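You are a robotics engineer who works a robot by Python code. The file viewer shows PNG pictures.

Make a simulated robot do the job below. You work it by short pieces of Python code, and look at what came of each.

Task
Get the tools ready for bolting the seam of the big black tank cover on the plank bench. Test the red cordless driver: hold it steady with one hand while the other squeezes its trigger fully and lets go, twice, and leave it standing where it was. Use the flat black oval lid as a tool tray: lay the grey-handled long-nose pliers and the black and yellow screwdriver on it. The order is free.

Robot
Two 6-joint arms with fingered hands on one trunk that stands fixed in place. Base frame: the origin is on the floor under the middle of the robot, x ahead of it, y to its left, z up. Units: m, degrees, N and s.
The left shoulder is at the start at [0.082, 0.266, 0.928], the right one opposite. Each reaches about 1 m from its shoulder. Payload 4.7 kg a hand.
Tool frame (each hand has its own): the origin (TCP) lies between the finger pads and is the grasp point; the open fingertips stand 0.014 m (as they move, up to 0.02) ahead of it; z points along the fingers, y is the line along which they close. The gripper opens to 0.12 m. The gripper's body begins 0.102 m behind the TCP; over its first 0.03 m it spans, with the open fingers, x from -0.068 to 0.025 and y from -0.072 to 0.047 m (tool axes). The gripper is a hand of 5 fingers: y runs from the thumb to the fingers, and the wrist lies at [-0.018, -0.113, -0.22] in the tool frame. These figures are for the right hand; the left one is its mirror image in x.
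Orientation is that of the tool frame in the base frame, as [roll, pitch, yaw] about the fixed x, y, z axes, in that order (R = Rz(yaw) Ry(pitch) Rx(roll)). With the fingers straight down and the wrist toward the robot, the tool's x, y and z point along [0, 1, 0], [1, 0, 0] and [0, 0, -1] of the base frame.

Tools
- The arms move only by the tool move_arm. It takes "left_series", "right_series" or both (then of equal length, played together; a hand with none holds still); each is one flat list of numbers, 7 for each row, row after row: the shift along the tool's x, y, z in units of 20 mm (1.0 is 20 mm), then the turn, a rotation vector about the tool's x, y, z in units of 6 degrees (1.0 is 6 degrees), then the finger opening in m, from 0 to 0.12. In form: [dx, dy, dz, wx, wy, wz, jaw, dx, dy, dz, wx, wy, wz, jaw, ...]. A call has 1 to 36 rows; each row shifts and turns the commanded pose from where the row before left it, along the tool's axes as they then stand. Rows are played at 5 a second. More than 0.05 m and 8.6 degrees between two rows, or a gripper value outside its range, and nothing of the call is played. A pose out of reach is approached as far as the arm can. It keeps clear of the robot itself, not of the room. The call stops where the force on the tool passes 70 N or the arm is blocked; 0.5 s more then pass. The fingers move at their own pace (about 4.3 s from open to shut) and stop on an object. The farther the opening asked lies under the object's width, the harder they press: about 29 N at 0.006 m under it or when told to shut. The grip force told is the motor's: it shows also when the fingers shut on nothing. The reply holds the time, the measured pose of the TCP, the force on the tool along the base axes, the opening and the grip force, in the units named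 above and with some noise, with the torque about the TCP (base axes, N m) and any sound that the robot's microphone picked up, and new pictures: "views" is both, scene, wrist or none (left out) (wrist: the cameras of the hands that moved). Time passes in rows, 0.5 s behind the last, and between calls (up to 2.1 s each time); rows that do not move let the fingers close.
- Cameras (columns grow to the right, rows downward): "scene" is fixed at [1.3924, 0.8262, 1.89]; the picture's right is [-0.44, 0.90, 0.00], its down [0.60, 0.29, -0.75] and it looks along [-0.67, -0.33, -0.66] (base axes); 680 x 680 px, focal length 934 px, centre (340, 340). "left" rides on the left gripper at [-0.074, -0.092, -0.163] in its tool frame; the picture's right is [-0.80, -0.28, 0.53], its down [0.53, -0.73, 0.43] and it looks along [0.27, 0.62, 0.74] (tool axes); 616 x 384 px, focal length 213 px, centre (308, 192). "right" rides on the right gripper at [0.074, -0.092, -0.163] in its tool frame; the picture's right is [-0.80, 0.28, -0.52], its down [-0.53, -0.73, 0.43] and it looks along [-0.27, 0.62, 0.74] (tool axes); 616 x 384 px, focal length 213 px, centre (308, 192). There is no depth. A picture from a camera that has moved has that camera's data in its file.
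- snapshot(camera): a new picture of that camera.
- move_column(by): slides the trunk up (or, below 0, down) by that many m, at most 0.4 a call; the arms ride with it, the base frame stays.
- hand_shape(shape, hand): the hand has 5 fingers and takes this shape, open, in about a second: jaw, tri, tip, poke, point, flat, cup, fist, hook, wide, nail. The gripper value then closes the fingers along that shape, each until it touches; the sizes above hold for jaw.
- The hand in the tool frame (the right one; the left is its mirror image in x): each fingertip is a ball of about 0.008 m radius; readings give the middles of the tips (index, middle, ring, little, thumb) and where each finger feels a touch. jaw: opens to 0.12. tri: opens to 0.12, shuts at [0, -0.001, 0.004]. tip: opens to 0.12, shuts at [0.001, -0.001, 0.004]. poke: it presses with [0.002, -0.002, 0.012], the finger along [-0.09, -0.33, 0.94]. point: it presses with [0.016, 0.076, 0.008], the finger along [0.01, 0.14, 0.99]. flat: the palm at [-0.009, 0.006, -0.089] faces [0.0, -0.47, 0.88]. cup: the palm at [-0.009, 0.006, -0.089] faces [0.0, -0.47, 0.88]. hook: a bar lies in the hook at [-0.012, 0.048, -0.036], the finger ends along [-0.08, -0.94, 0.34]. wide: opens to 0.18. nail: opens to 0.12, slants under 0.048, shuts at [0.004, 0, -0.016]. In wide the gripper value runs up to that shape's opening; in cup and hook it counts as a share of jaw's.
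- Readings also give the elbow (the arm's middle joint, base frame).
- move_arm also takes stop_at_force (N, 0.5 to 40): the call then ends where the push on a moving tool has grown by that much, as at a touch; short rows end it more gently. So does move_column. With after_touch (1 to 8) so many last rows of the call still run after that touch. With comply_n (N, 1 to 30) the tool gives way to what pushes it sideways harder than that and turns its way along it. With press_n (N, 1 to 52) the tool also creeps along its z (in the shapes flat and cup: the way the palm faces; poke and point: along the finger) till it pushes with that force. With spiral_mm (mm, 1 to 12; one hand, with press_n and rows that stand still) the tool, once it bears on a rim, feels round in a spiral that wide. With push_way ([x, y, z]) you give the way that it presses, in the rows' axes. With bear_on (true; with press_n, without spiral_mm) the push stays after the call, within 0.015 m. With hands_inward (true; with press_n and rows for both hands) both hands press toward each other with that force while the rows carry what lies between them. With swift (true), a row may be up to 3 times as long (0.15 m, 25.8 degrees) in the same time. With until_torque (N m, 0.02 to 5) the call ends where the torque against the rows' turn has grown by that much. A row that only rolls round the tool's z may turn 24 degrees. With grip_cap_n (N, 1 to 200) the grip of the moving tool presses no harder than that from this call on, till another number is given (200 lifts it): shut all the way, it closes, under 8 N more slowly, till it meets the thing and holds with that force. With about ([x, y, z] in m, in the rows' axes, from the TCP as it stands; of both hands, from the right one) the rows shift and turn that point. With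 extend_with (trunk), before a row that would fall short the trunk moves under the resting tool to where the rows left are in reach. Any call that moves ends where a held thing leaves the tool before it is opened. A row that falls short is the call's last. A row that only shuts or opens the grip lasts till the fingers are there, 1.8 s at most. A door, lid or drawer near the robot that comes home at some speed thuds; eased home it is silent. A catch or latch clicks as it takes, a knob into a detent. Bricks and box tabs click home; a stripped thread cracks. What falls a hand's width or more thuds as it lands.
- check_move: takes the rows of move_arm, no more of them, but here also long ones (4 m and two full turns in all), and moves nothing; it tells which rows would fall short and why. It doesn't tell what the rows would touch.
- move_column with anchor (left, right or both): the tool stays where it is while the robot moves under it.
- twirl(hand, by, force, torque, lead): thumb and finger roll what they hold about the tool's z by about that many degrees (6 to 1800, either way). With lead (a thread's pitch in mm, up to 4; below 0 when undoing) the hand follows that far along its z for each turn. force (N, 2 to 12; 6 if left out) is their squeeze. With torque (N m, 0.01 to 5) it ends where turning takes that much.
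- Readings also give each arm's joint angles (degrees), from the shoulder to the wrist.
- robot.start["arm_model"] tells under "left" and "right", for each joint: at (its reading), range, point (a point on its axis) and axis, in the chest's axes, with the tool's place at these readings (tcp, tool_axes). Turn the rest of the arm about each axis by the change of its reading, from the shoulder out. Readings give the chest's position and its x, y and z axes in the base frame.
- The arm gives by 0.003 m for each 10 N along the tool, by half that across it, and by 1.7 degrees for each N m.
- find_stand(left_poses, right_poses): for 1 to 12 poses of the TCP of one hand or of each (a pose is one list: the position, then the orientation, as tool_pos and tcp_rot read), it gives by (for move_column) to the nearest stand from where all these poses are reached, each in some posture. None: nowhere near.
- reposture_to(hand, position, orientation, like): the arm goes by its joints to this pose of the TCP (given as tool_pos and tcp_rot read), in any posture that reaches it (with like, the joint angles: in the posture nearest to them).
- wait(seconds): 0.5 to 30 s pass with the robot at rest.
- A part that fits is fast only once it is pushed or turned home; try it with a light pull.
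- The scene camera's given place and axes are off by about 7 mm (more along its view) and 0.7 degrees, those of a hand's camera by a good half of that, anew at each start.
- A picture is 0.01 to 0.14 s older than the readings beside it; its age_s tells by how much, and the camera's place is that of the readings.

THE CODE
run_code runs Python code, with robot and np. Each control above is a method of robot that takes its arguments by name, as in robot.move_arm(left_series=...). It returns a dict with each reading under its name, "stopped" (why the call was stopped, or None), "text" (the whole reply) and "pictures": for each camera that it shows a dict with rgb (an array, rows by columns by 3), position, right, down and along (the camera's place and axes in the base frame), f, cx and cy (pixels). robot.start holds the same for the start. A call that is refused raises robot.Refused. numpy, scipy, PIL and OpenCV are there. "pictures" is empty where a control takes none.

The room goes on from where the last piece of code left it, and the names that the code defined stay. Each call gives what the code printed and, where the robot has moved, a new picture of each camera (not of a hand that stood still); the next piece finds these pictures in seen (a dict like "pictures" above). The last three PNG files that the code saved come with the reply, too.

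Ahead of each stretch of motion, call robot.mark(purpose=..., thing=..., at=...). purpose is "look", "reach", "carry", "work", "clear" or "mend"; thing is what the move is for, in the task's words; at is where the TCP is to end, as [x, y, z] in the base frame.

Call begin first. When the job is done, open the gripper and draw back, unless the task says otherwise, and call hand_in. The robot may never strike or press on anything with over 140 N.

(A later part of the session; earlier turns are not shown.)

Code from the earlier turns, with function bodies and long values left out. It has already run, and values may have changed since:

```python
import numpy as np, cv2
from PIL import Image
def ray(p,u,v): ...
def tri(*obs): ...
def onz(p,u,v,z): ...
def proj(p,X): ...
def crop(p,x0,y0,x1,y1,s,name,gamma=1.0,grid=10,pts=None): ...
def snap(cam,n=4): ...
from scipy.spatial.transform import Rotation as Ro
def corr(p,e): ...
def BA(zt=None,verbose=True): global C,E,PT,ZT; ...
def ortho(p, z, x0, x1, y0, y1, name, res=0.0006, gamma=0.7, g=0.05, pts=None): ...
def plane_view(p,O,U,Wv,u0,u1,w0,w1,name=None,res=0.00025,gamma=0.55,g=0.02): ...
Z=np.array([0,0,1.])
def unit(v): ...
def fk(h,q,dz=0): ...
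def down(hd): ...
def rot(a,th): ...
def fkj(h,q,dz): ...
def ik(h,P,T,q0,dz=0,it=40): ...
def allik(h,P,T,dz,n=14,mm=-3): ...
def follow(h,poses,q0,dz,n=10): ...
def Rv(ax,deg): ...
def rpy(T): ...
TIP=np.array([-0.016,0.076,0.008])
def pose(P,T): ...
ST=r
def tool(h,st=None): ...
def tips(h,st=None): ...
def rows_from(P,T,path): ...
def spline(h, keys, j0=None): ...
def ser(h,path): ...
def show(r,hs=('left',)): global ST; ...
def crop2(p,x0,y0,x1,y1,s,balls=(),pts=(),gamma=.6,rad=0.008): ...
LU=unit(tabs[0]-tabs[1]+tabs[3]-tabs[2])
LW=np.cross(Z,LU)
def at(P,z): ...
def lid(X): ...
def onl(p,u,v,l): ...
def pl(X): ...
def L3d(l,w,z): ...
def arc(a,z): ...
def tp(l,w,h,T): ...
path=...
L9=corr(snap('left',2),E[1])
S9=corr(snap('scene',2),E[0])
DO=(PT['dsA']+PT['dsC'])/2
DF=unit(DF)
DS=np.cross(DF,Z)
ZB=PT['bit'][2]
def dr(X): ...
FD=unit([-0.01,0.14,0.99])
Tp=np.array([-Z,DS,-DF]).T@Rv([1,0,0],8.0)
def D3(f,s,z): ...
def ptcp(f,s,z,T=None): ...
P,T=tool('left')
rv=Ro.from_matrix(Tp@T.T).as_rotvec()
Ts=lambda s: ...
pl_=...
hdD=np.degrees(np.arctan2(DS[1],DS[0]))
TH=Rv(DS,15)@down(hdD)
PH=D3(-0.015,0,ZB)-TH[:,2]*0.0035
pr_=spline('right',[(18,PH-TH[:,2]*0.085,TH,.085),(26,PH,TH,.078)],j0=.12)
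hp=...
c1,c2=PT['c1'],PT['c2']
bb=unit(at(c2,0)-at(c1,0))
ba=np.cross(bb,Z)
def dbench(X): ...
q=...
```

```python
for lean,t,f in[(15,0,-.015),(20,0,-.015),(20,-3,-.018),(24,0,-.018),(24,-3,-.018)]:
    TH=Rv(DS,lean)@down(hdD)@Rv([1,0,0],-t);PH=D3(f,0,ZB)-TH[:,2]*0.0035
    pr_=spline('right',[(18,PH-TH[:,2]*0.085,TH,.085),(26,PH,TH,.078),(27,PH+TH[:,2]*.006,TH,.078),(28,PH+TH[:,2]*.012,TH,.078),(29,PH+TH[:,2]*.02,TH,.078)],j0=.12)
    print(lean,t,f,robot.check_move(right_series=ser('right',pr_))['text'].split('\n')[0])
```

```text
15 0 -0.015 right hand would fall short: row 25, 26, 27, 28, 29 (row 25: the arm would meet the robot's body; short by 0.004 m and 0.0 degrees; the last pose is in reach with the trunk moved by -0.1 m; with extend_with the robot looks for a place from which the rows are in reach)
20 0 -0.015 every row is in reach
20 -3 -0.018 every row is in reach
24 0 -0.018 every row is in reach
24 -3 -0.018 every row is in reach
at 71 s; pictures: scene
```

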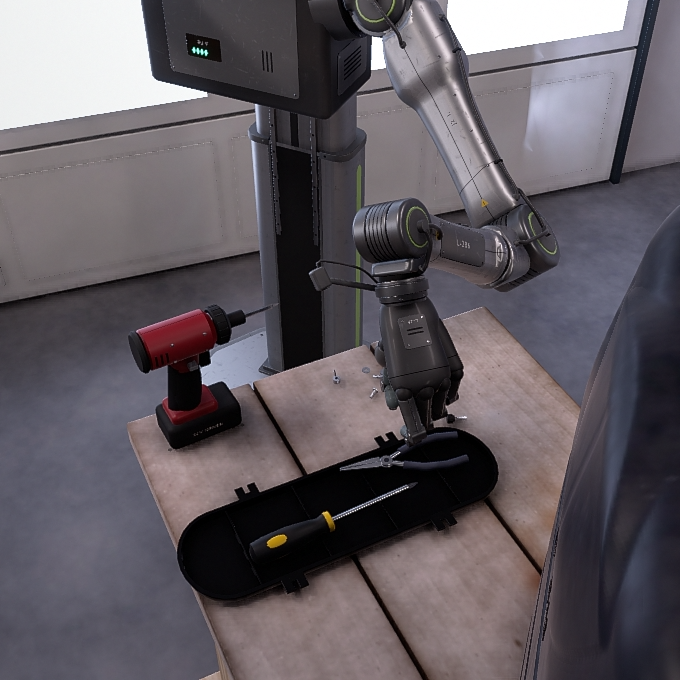

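```python
TH=Rv(DS,20)@down(hdD);PH=D3(-0.016,0,ZB+0.001)-TH[:,2]*0.0035
robot.mark(purpose='reach',thing='red cordless driver',at=PH.tolist())
show(robot.hand_shape(shape='point',hand='left'))
P,T=tool('left');rv=Ro.from_matrix(Tp@T.T).as_rotvec()
pl_=spline('left',[(9,np.array([0.555,0.44,1.07]),Ts(.52),.12),(18,ptcp(0.14,0.025,1.072,Ts(.96)),Ts(.96),.12),(22,ptcp(0.085,0.002,1.068),Tp,.12),(26,ptcp(0.048,0,1.068),Tp,.12)])
pr_=spline('right',[(18,PH-TH[:,2]*0.085,TH,.088),(26,PH,TH,.078)],j0=.12)
ck=robot.check_move(left_series=ser('left',pl_),right_series=ser('right',pr_))['text'];print(ck)
assert ck.startswith('every row')
show(robot.move_arm(left_series=ser('left',pl_),right_series=ser('right',pr_)),('left','right'))
print([dr(t) for t in tips('left')]);print([dr(t) for t in tips('right')])
def look3():
    global La,Ra,Sa
    La=corr(snap('left',3),E[1]);Ra=corr(snap('right',3),E[2]);Sa=corr(snap('scene',3),E[0])
    tr=[D3(.009,s,z) for s in(-.005,.005) for z in(1.056,1.082)]+[PT['bit']]
    Image.fromarray(crop2(La,220,110,400,260,7,tips('left')[:1],tr,gamma=.5)).save('a.png')
    Image.fromarray(crop2(Ra,150,140,400,340,5,tips('right'),tr,gamma=.6)).save('b.png')
    Image.fromarray(crop2(Sa,110,270,330,460,6,tips('left')[:1],tr,gamma=.5)).save('c.png')
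look3()
```

```text
stopped: None
t: 72.3
left_tool_pos: [0.6292, 0.53, 1.0204]
left_tcp_rot: [-178.8, 0.2, 132.6]
left_force: [-0.8, 0.5, 0.6]
left_ft_torque: [0.0, -0.01, 0.04]
left_grip_width: 0.0
left_grip_force: 0.1
left_shape: point
left_fingertips: [[-0.0169, 0.0761, -0.0011], [0.0112, -0.009, -0.0664], [0.0298, -0.0111, -0.0693], [0.0435, -0.0119, -0.0719], [-0.0222, 0.0389, -0.0321]]
left_joint angles: [24.8, 45.4, 0.0, 108.3, 20.9, -105.8, 51.5]
left_elbow: [0.2642, 0.5579, 1.0734]
chest position: [0.0063, 0.0042, 1.3251]
every row is in reach
left fingertips at the last pose, as now bent (base frame): [[0.632, 0.3, 1.069], [0.526, 0.281, 1.04], [0.521, 0.282, 1.021], [0.519, 0.283, 1.007], [0.584, 0.294, 1.073]]
right fingertips at the last pose, as now bent (base frame): [[0.722, 0.317, 1.114], [0.737, 0.306, 1.106], [0.755, 0.296, 1.104], [0.774, 0.28, 1.119], [0.651, 0.199, 1.113]]
stopped: None
t: 78.8
left_tool_pos: [0.5815, 0.2435, 1.0517]
left_tcp_rot: [111.9, 89.8, 69.8]
left_force: [0.3, 0.5, 0.3]
left_ft_torque: [0.03, -0.02, 0.04]
left_grip_width: 0.0
left_grip_force: 0.1
left_shape: point
left_fingertips: [[-0.0159, 0.0748, -0.0001], [0.0116, -0.0085, -0.0682], [0.0288, -0.0123, -0.0738], [0.0435, -0.0116, -0.0795], [-0.0204, 0.0378, -0.0325]]
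left_joint angles: [-8.1, 5.9, 0.0, 128.0, 13.3, -30.0, 84.4]
left_elbow: [0.0407, 0.3109, 0.8998]
right_tool_pos: [0.6916, 0.2561, 1.1162]
right_tcp_rot: [179.8, -19.9, 146.0]
right_force: [0.2, -0.9, 0.6]
right_ft_torque: [-0.01, -0.01, 0.04]
right_grip_width: 0.0782
right_grip_force: 0.0
right_shape: jaw
right_fingertips: [[0.0066, 0.0465, 0.0051], [-0.0135, 0.0471, 0.0051], [-0.0315, 0.0486, 0.0004], [-0.0502, 0.0506, -0.0148], [-0.0002, -0.0491, 0.0039]]
right_joint angles: [73.3, -15.8, 0.0, 49.7, 34.6, -85.3, -9.1]
right_elbow: [0.4442, -0.0611, 1.2055]
left joints allow a turn about the tool's z of: [10.0, -90.0]
right joints allow a turn about the tool's z of: [0.0, -20.0]
chest position: [0.0046, 0.0032, 1.3248]
[array([5.6100e-02, 6.0000e-04, 1.0678e+00]), array([ 0.1351, -0.0724,  1.0402]), array([ 0.1412, -0.0753,  1.023 ]), array([ 0.1468, -0.0738,  1.0083]), array([ 0.0933, -0.0316,  1.0723])]
[array([-0.0097,  0.0452,  1.1138]), array([-0.0286,  0.0459,  1.107 ]), array([-0.0471,  0.0474,  1.1053]), array([-0.0699,  0.0494,  1.1132]), array([-0.0166, -0.0504,  1.1123])]
at 79 s; pictures: scene, right, left, a.png, b.png, c.png
```

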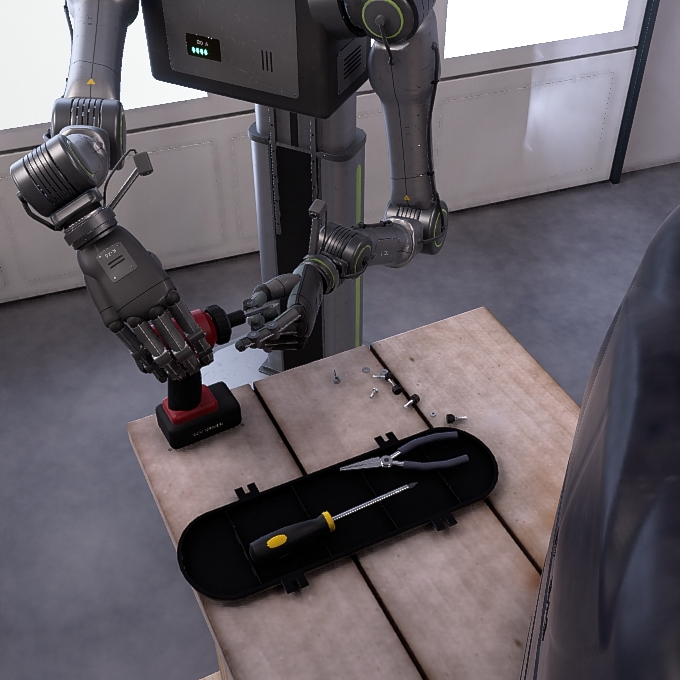

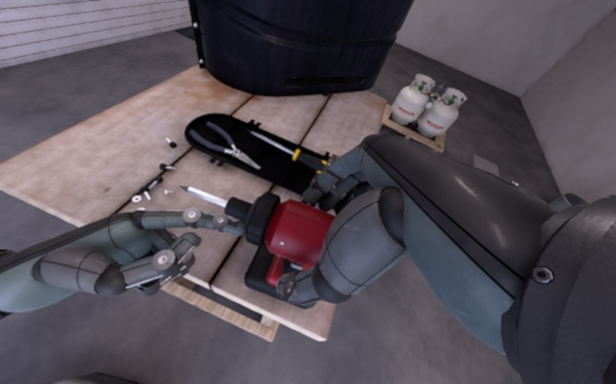

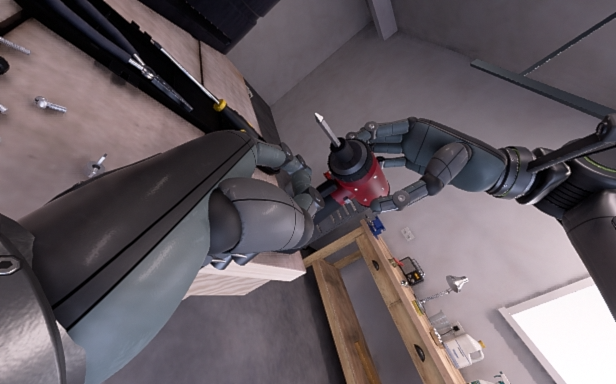

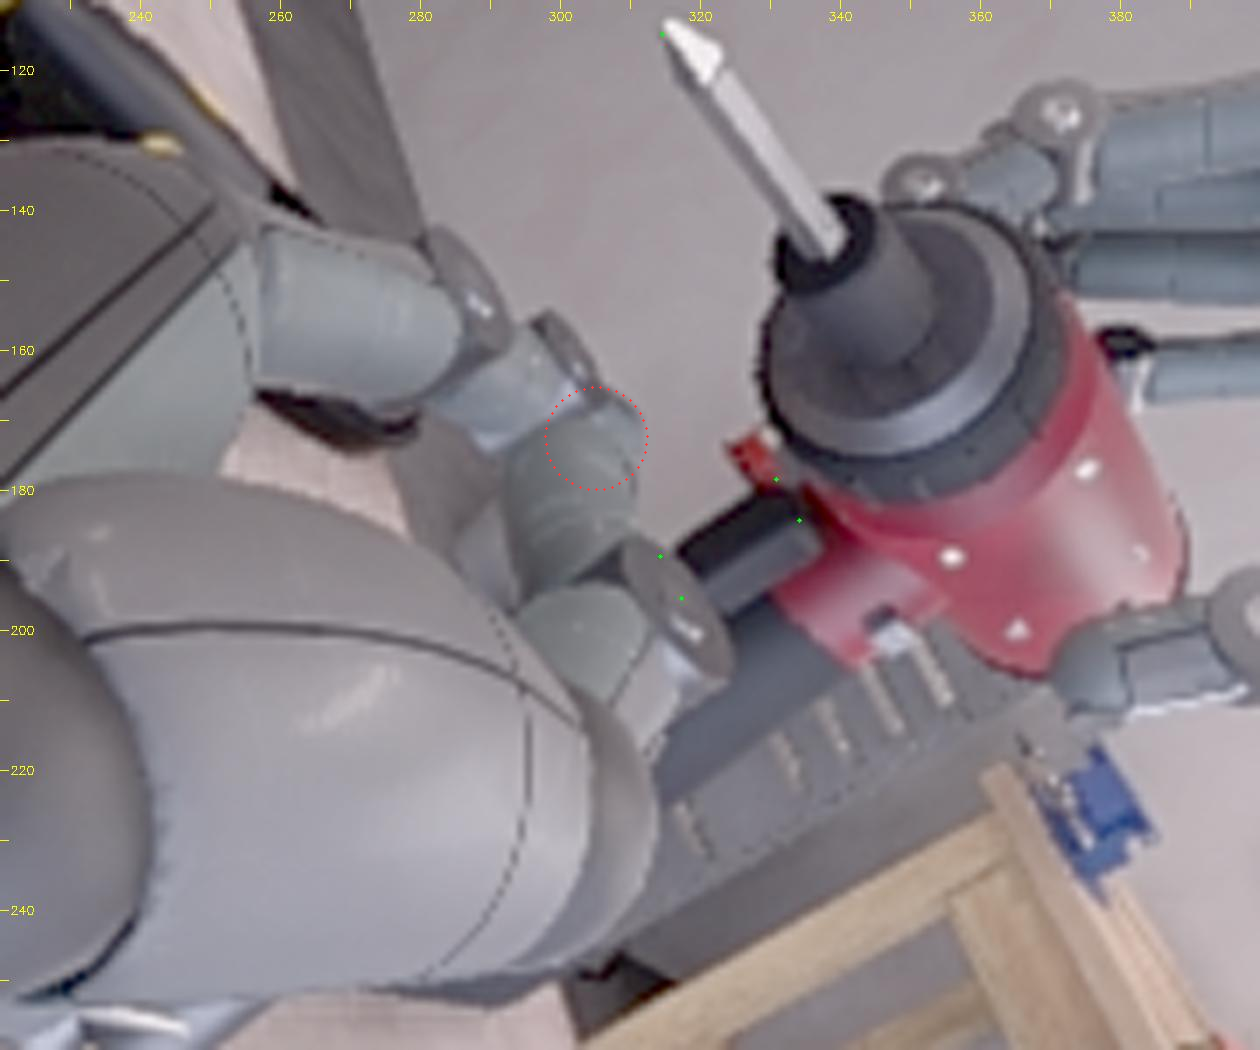

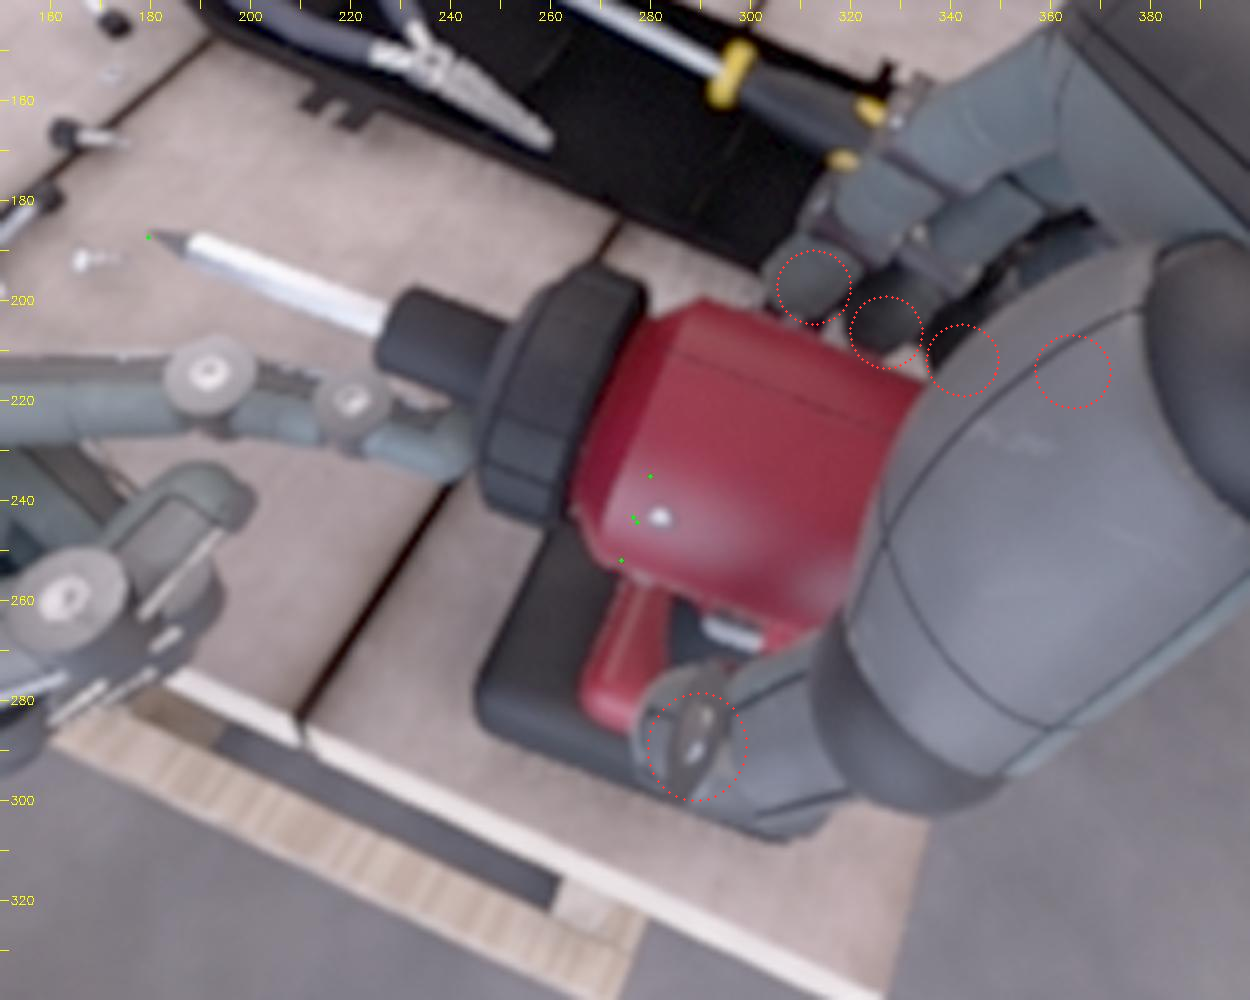

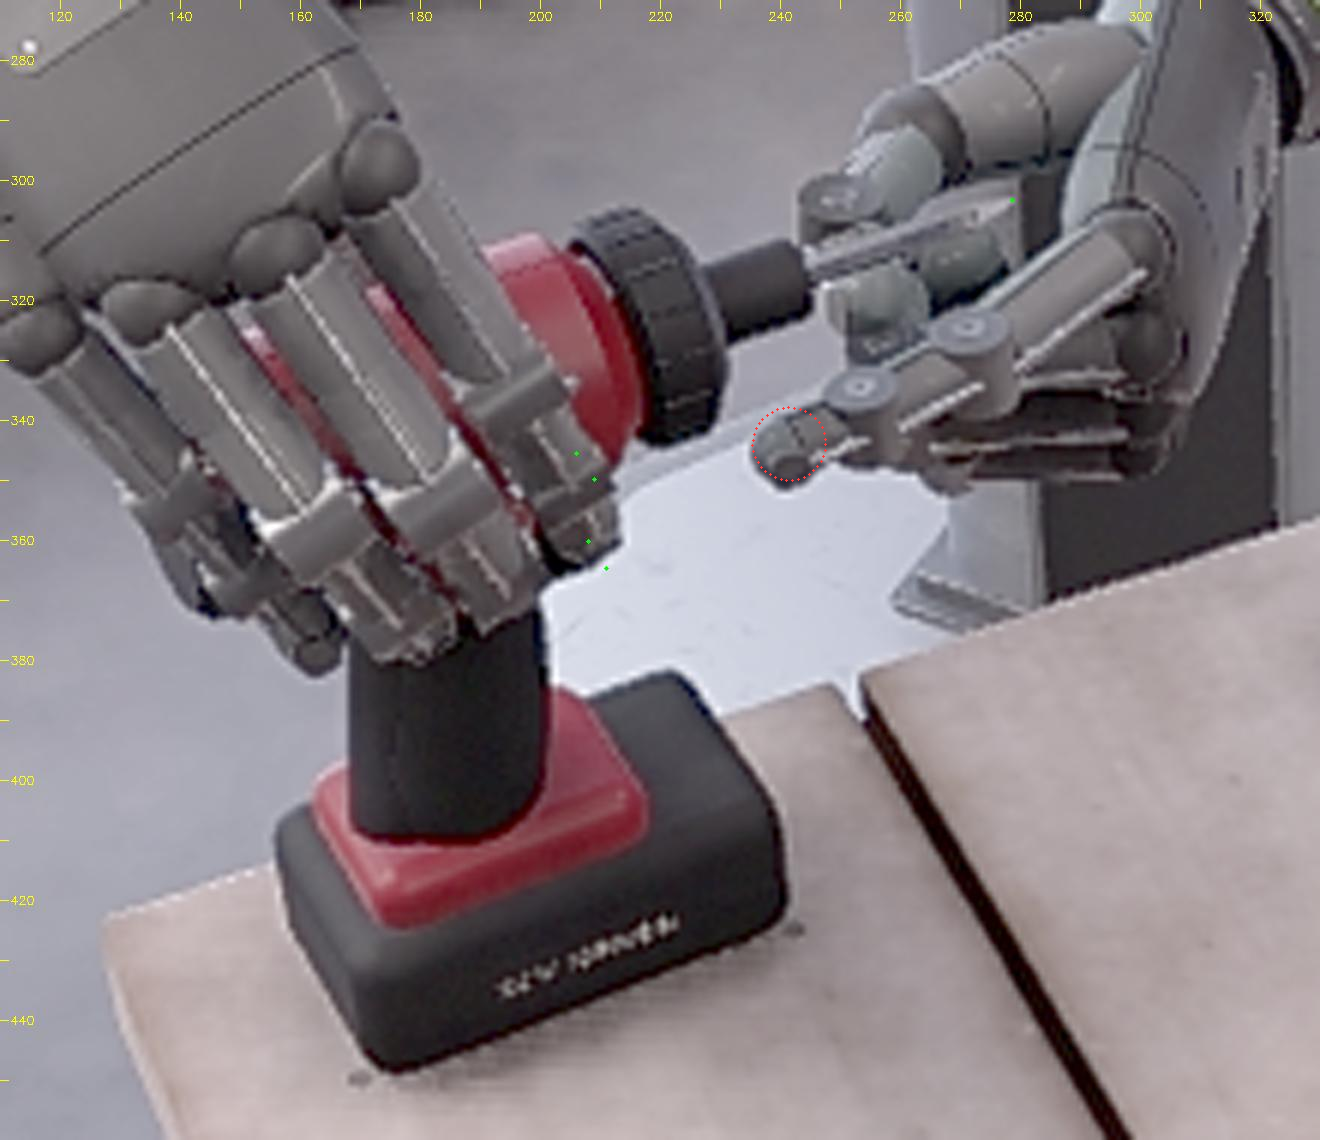

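```python
robot.mark(purpose='reach',thing='red cordless driver',at=PH.tolist())
show(robot.move_arm(right_series=[0,0.07,0,0,0,0,0.07, 0,0,0,0,0,0,0.062, 0,0,0,0,0,0,0.03, 0,0,0,0,0,0,0.03, 0,0,0,0,0,0,0.03],grip_cap_n=22),('right',))
print([dr(t) for t in tips('left')[:1]]);print([dr(t) for t in tips('right')])
look3()
```

```text
stopped: None
t: 81.1
right_tool_pos: [0.6912, 0.2584, 1.1144]
right_tcp_rot: [-179.8, -19.9, 146.3]
right_force: [1.2, 1.0, 0.3]
right_mean force: [0.5, 0.61, 0.12]
right_ft_torque: [-0.02, 0.04, 0.24]
right_grip_width: 0.0444
right_grip_force: 22.0
right_shape: jaw
right_fingertips: [[0.0076, 0.0301, 0.0052], [-0.013, 0.0302, 0.0051], [-0.0332, 0.0285, 0.0009], [-0.0512, 0.0302, -0.0139], [-0.0002, -0.034, 0.0031]]
right_touch: [[0.0068, 0.0251, 0.0044], [-0.0122, 0.0239, 0.002], [-0.0321, 0.0224, -0.0014], [-0.0511, 0.0242, -0.0139], [0.0002, -0.0276, 0.0024]]
right_joint angles: [73.8, -15.7, 0.0, 48.8, 35.0, -85.1, -9.6]
right_elbow: [0.4456, -0.0594, 1.2062]
right joints allow a turn about the tool's z of: [0.0, -20.0]
chest position: [0.005, 0.0035, 1.3248]
[array([5.6100e-02, 8.0000e-04, 1.0675e+00])]
[array([-0.0069,  0.0304,  1.112 ]), array([-0.0263,  0.0307,  1.1051]), array([-0.0467,  0.0291,  1.1022]), array([-0.0687,  0.031 ,  1.1099]), array([-0.0155, -0.0336,  1.1115])]
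at 81 s; pictures: scene, right, a.png, b.png, c.png
```

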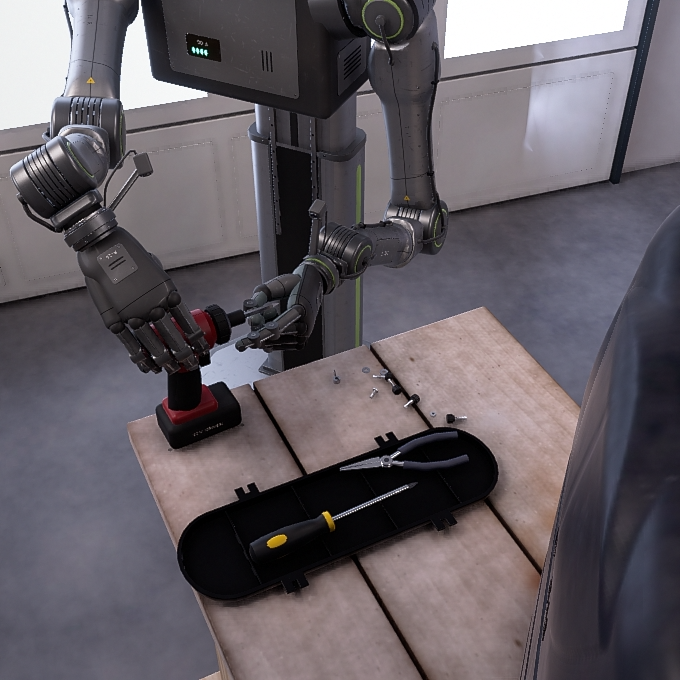

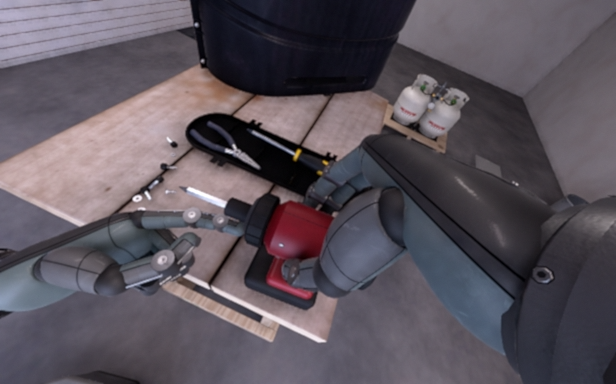

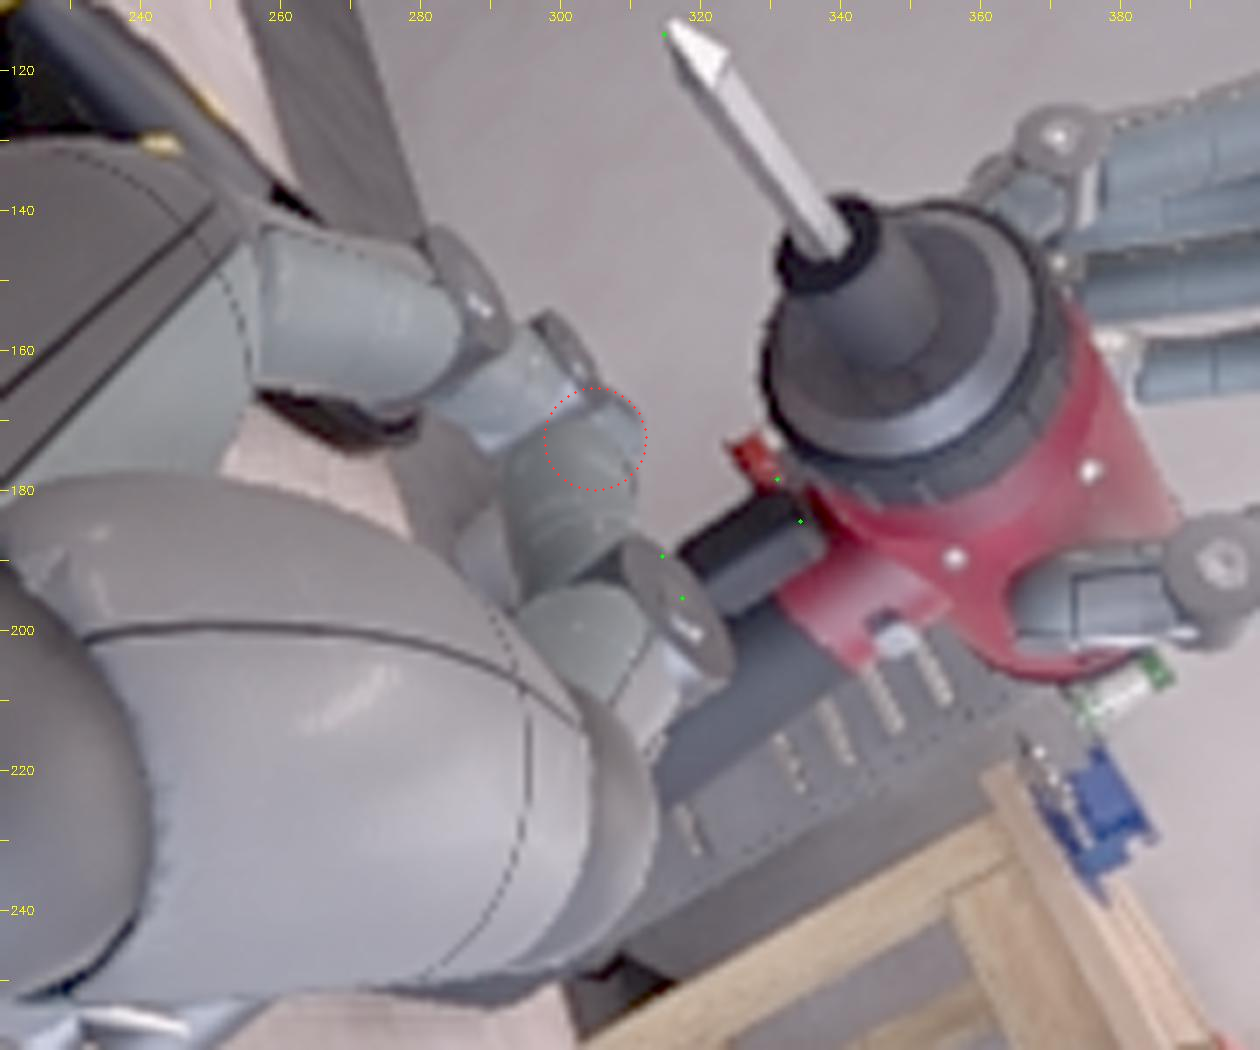

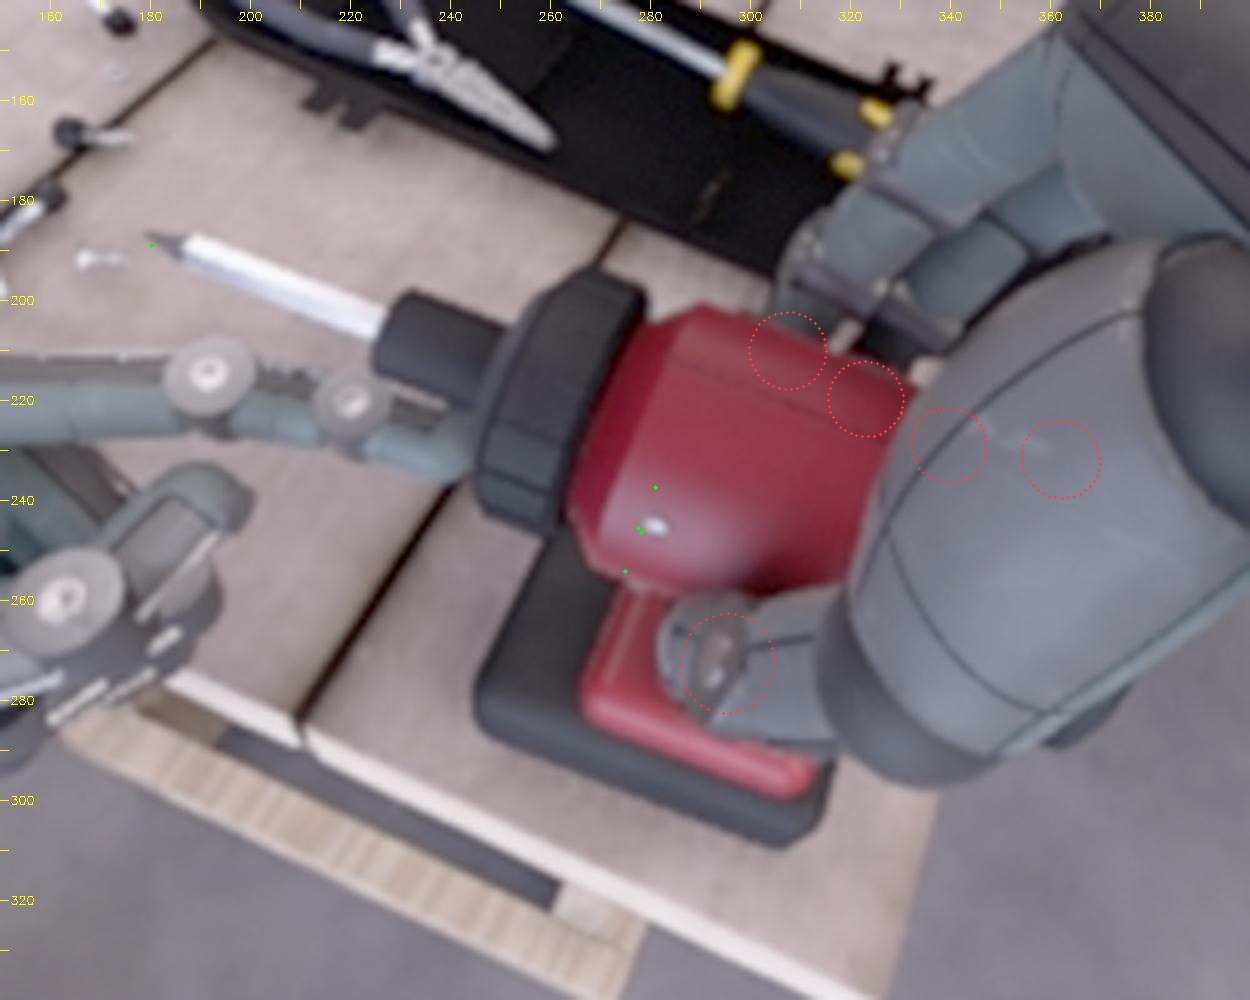

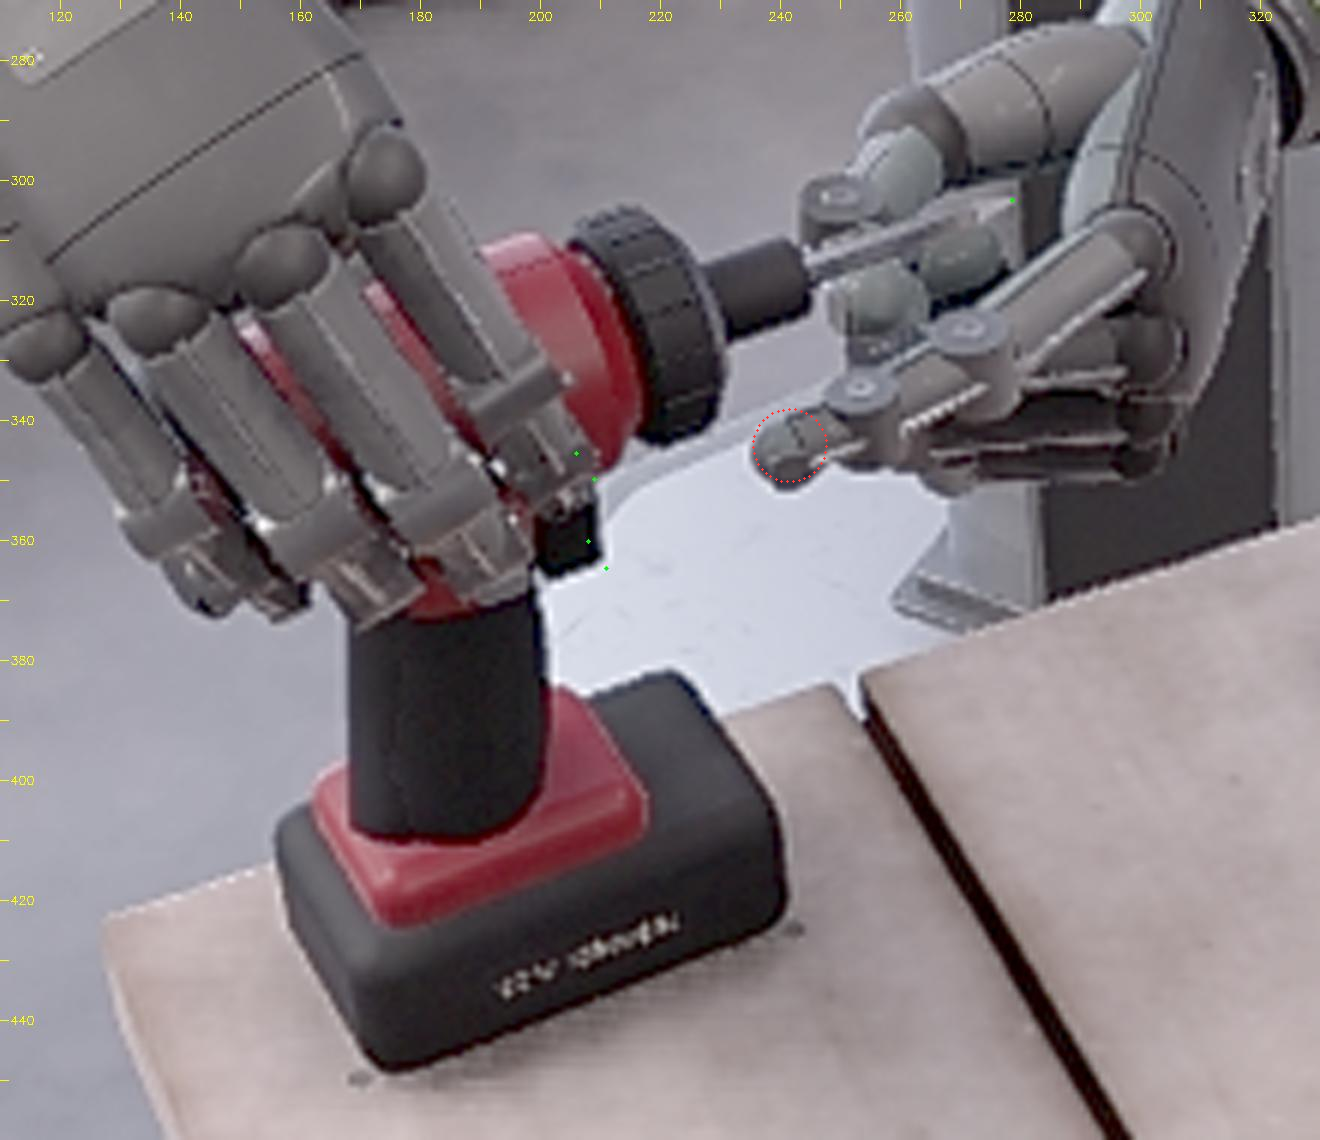

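```python
robot.mark(purpose='work',thing="red cordless driver's trigger",at=ptcp(-0.003,-0.0005,1.0685).tolist())
Sa0,La0=Sa,La
def rep(r):
    global ST;ST=r
    P,T=tool('left');F=np.array(r.get('left_mean force',r['left_force']));FR=np.array(r.get('right_mean force',r['right_force']))
    print('t',r['t'],'stop',r['stopped'],'tip',dr(P+T@TIP),'ball',dr(tips('left')[0]),'F',np.round([F@DF,F@DS,F[2]],1),'FR',np.round([FR@DF,FR@DS,FR[2]],1),'R',dr(r['right_tool_pos']),r['right_grip_force'],r.get('left_touch'))
    print([l for l in r['text'].split('\n') if not l.startswith(('left','right','chest','trunk','t:'))])
path=spline('left',[(5,ptcp(0.013,-0.0005,1.0685),Tp,.12),(9,ptcp(0.002,-0.0005,1.0685),Tp,.12)])
rep(robot.move_arm(left_series=ser('left',path)))
def trigpic(extra=()):
    global Sa,La
    Sa=corr(snap('scene',3),E[0]);La=corr(snap('left',3),E[1])
    Image.fromarray(np.hstack([plane_view(p,DO,DF,Z,-0.05,0.05,1.02,1.12,res=0.0002,g=0.01) for p in(Sa0,*extra,Sa)])).save('a.png')
    Image.fromarray(crop2(La,250,110,400,230,8,tips('left')[:1],gamma=.5)).save('b.png')
trigpic()
```

```text
t 83.6 stop None tip [ 0.0042 -0.      1.0674] ball [1.3400e-02 1.0000e-03 1.0676e+00] F [ 4.5 -1.2  0.9] FR [-2.2  2.   0.2] R [-1.7100e-02 -3.0000e-04  1.1155e+00] 22.2 [[-0.0199, 0.0804, 0.0062], None, None, None, None]
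[]
at 85 s; pictures: scene, left, a.png, b.png
```

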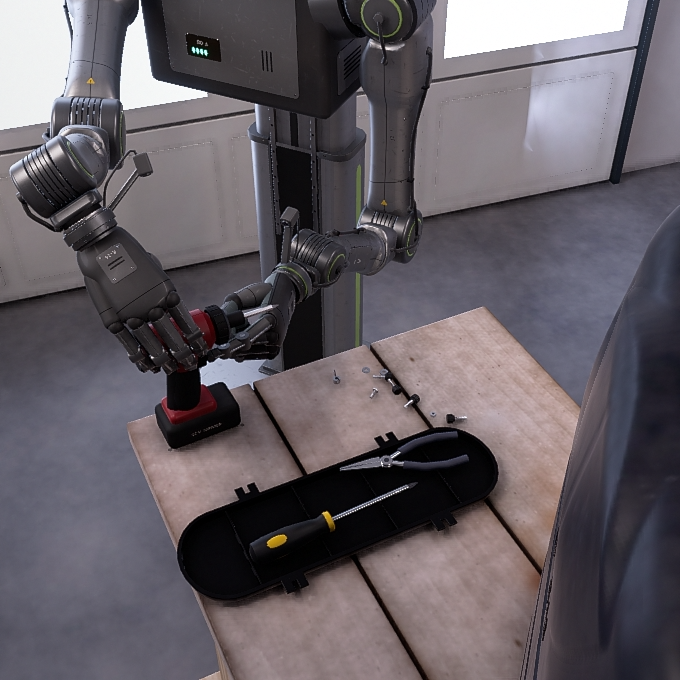

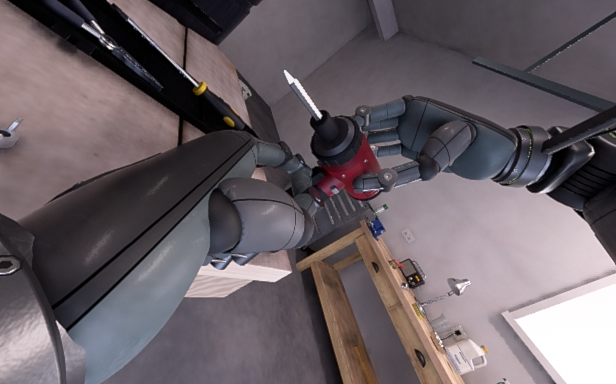

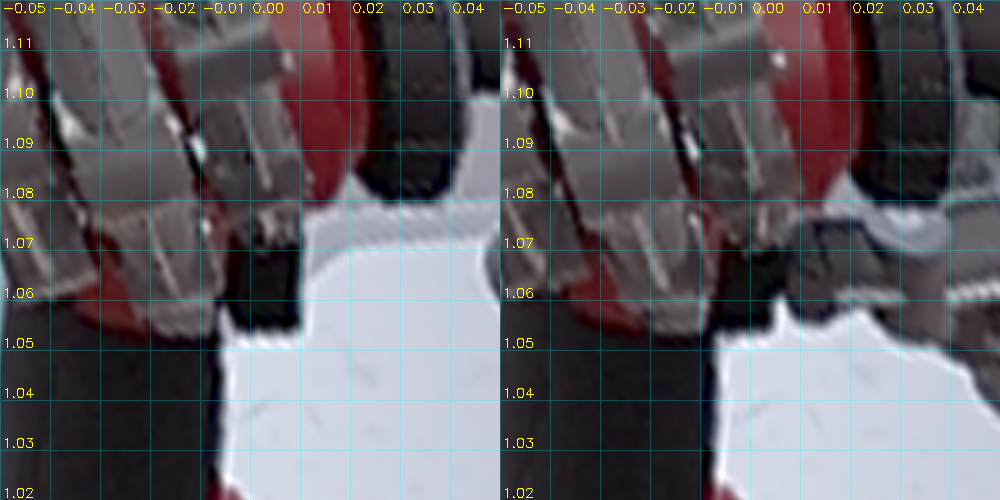

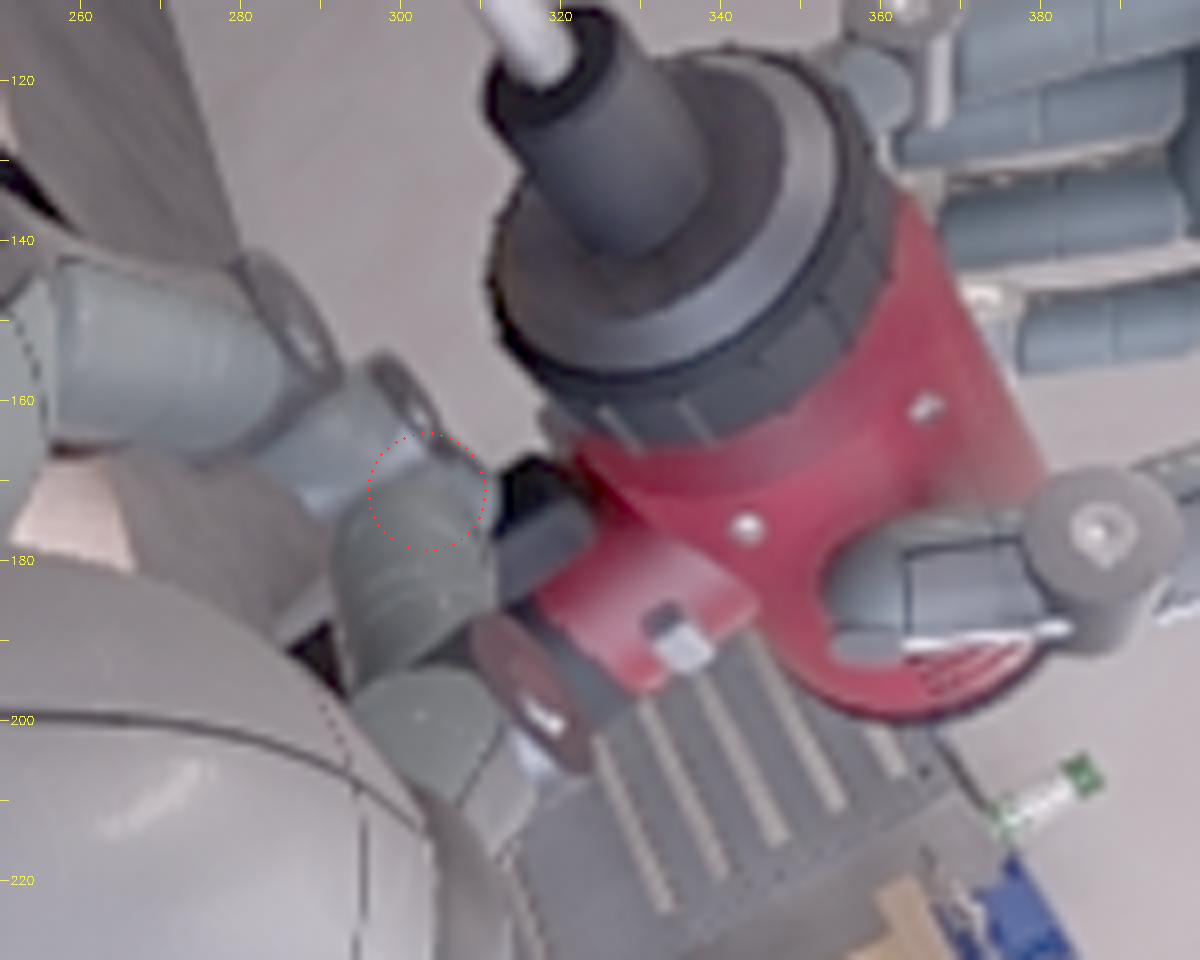

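```python
Sa1=Sa
def push(ds):
    P,T=tool('left');v=T.T@(-DF)/0.02
    return [float(x) for d in ds for x in [*(v*d),0,0,0,0.12]]
rep(robot.move_arm(left_series=push([.0025,.0025,.002])))
trigpic([Sa1])
```

```text
t 88.6 stop None tip [-6.0000e-04  3.0000e-04  1.0678e+00] ball [ 0.0068 -0.0019  1.0677] F [10.2 -0.9 -1.3] FR [-6.7  3.2 -0.7] R [-1.950e-02 -6.000e-04  1.115e+00] 22.2 [[-0.0159, 0.0791, 0.0068], None, None, None, None]
['heard: click']
at 90 s; pictures: scene, left, a.png, b.png
```

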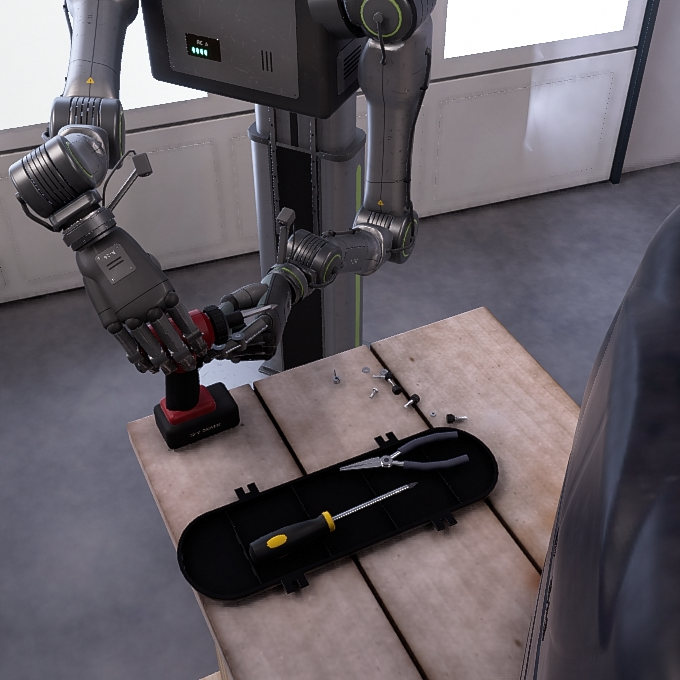

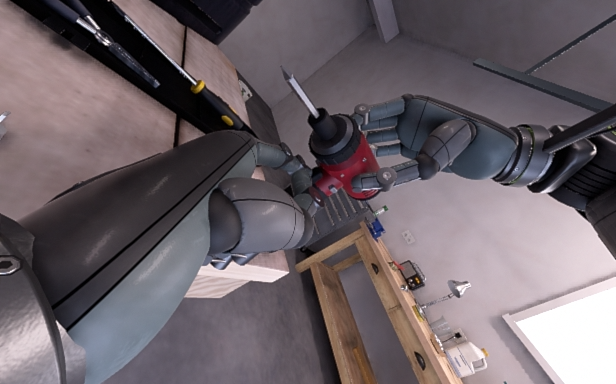

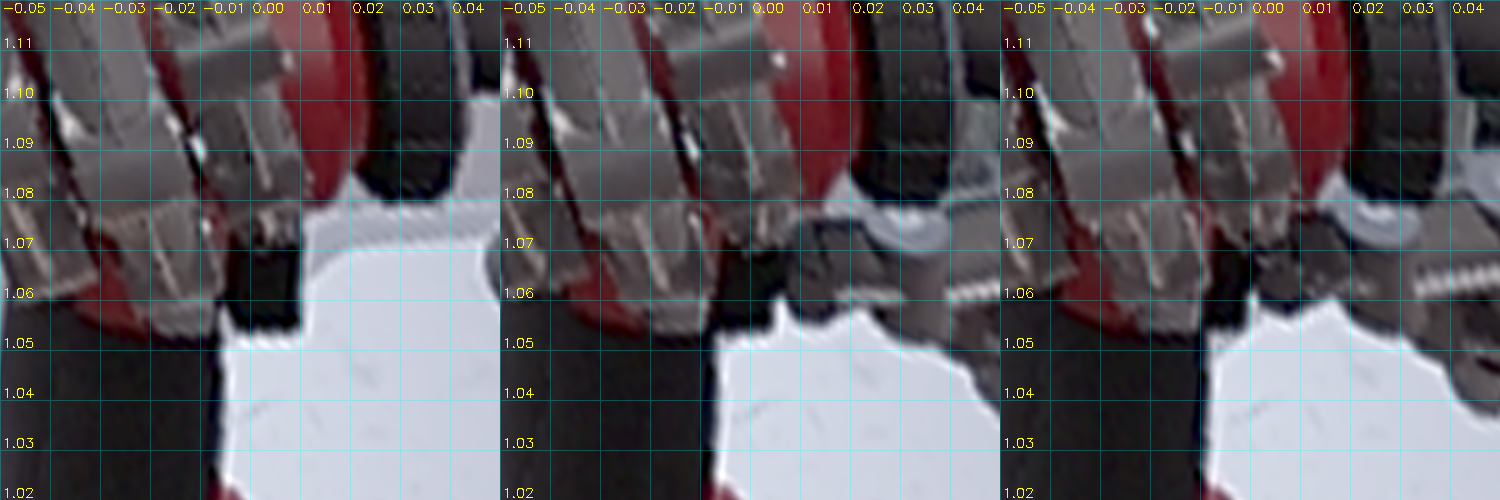

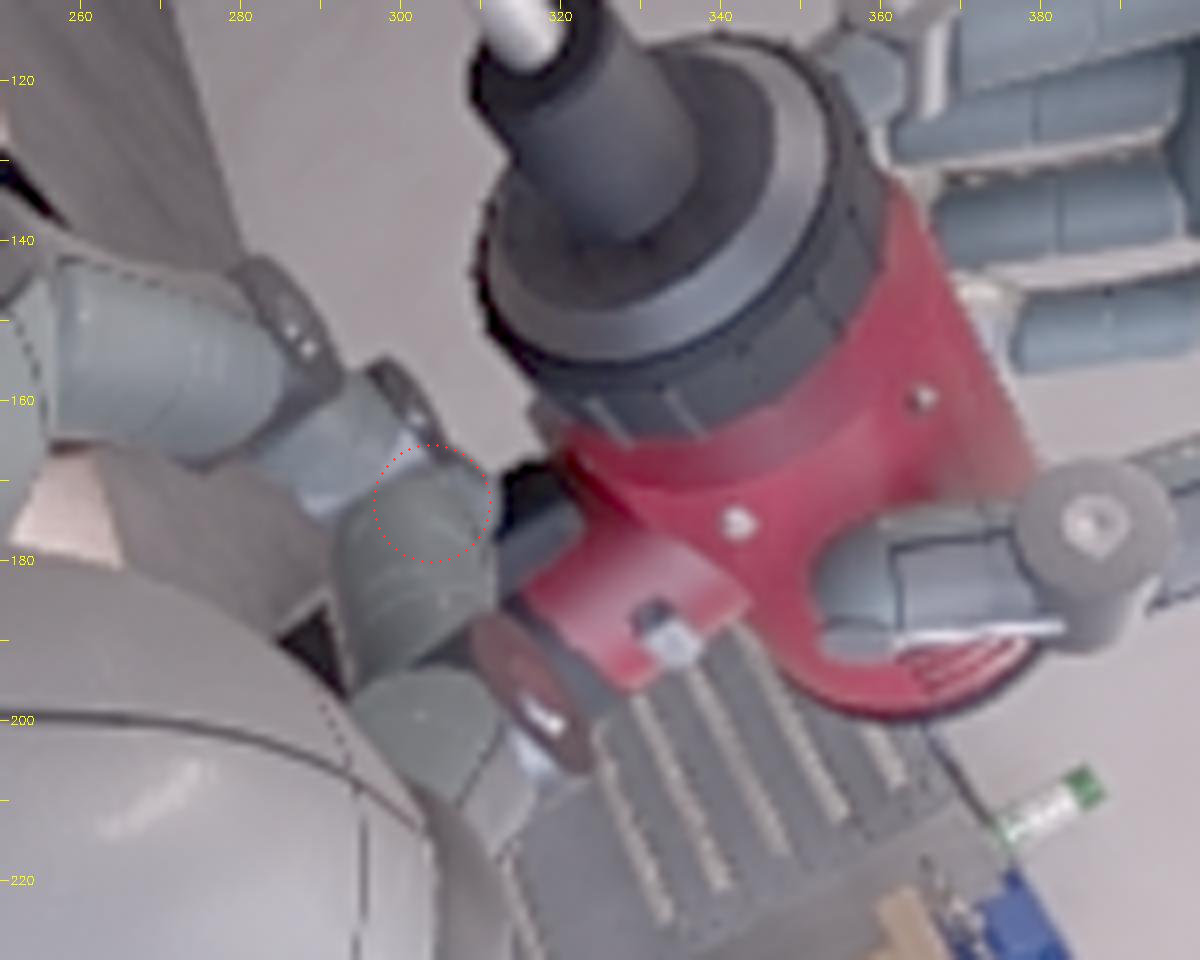

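```python
Sa2=Sa;La2=La
rep(robot.move_arm(left_series=push([.0017,.0017])))
Sa=corr(snap('scene',2),E[0]);La=corr(snap('left',1),E[1])
Image.fromarray(np.hstack([plane_view(p,DO,DF,Z,-0.03,0.02,1.03,1.09,res=0.00013,g=0.01) for p in(Sa0,Sa1,Sa2,Sa)])).save('a.png')
Image.fromarray(np.hstack([crop2(p,290,140,360,210,10,gamma=.5) for p in(La2,La)])).save('b.png')
from scipy.ndimage import map_coordinates
def edge(p,z):
    fs=np.arange(-0.02,0.02,0.0001);uv=np.array([proj(p,D3(f,0,z)) for f in fs]);g=map_coordinates(p['rgb'].mean(2),[uv[:,1]-.5,uv[:,0]-.5],order=1)
    return fs[np.argmax(g>90)]
def prot(p): return round(edge(p,1.0565),4),round(edge(p,1.046),4),round(edge(p,1.0565)-edge(p,1.046),4)
print([prot(p) for p in(Sa0,Sa1,Sa2,Sa)])
```

```text
t 93.4 stop None tip [-0.0025 -0.0016  1.0681] ball [ 0.0059 -0.0017  1.0686] F [ 9.2 -1.6 -0.7] FR [-8.   2.4  0.4] R [-0.0213 -0.0014  1.1153] 21.8 [[-0.0205, 0.0785, 0.0058], None, None, None, None]
[]
[(np.float64(-0.0056), np.float64(-0.0051), np.float64(-0.0005)), (np.float64(0.005), np.float64(-0.0063), np.float64(0.0113)), (np.float64(-0.0001), np.float64(-0.0081), np.float64(0.008)), (np.float64(-0.002), np.float64(-0.0102), np.float64(0.0082))]
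at 94 s; pictures: scene, a.png, b.png
```

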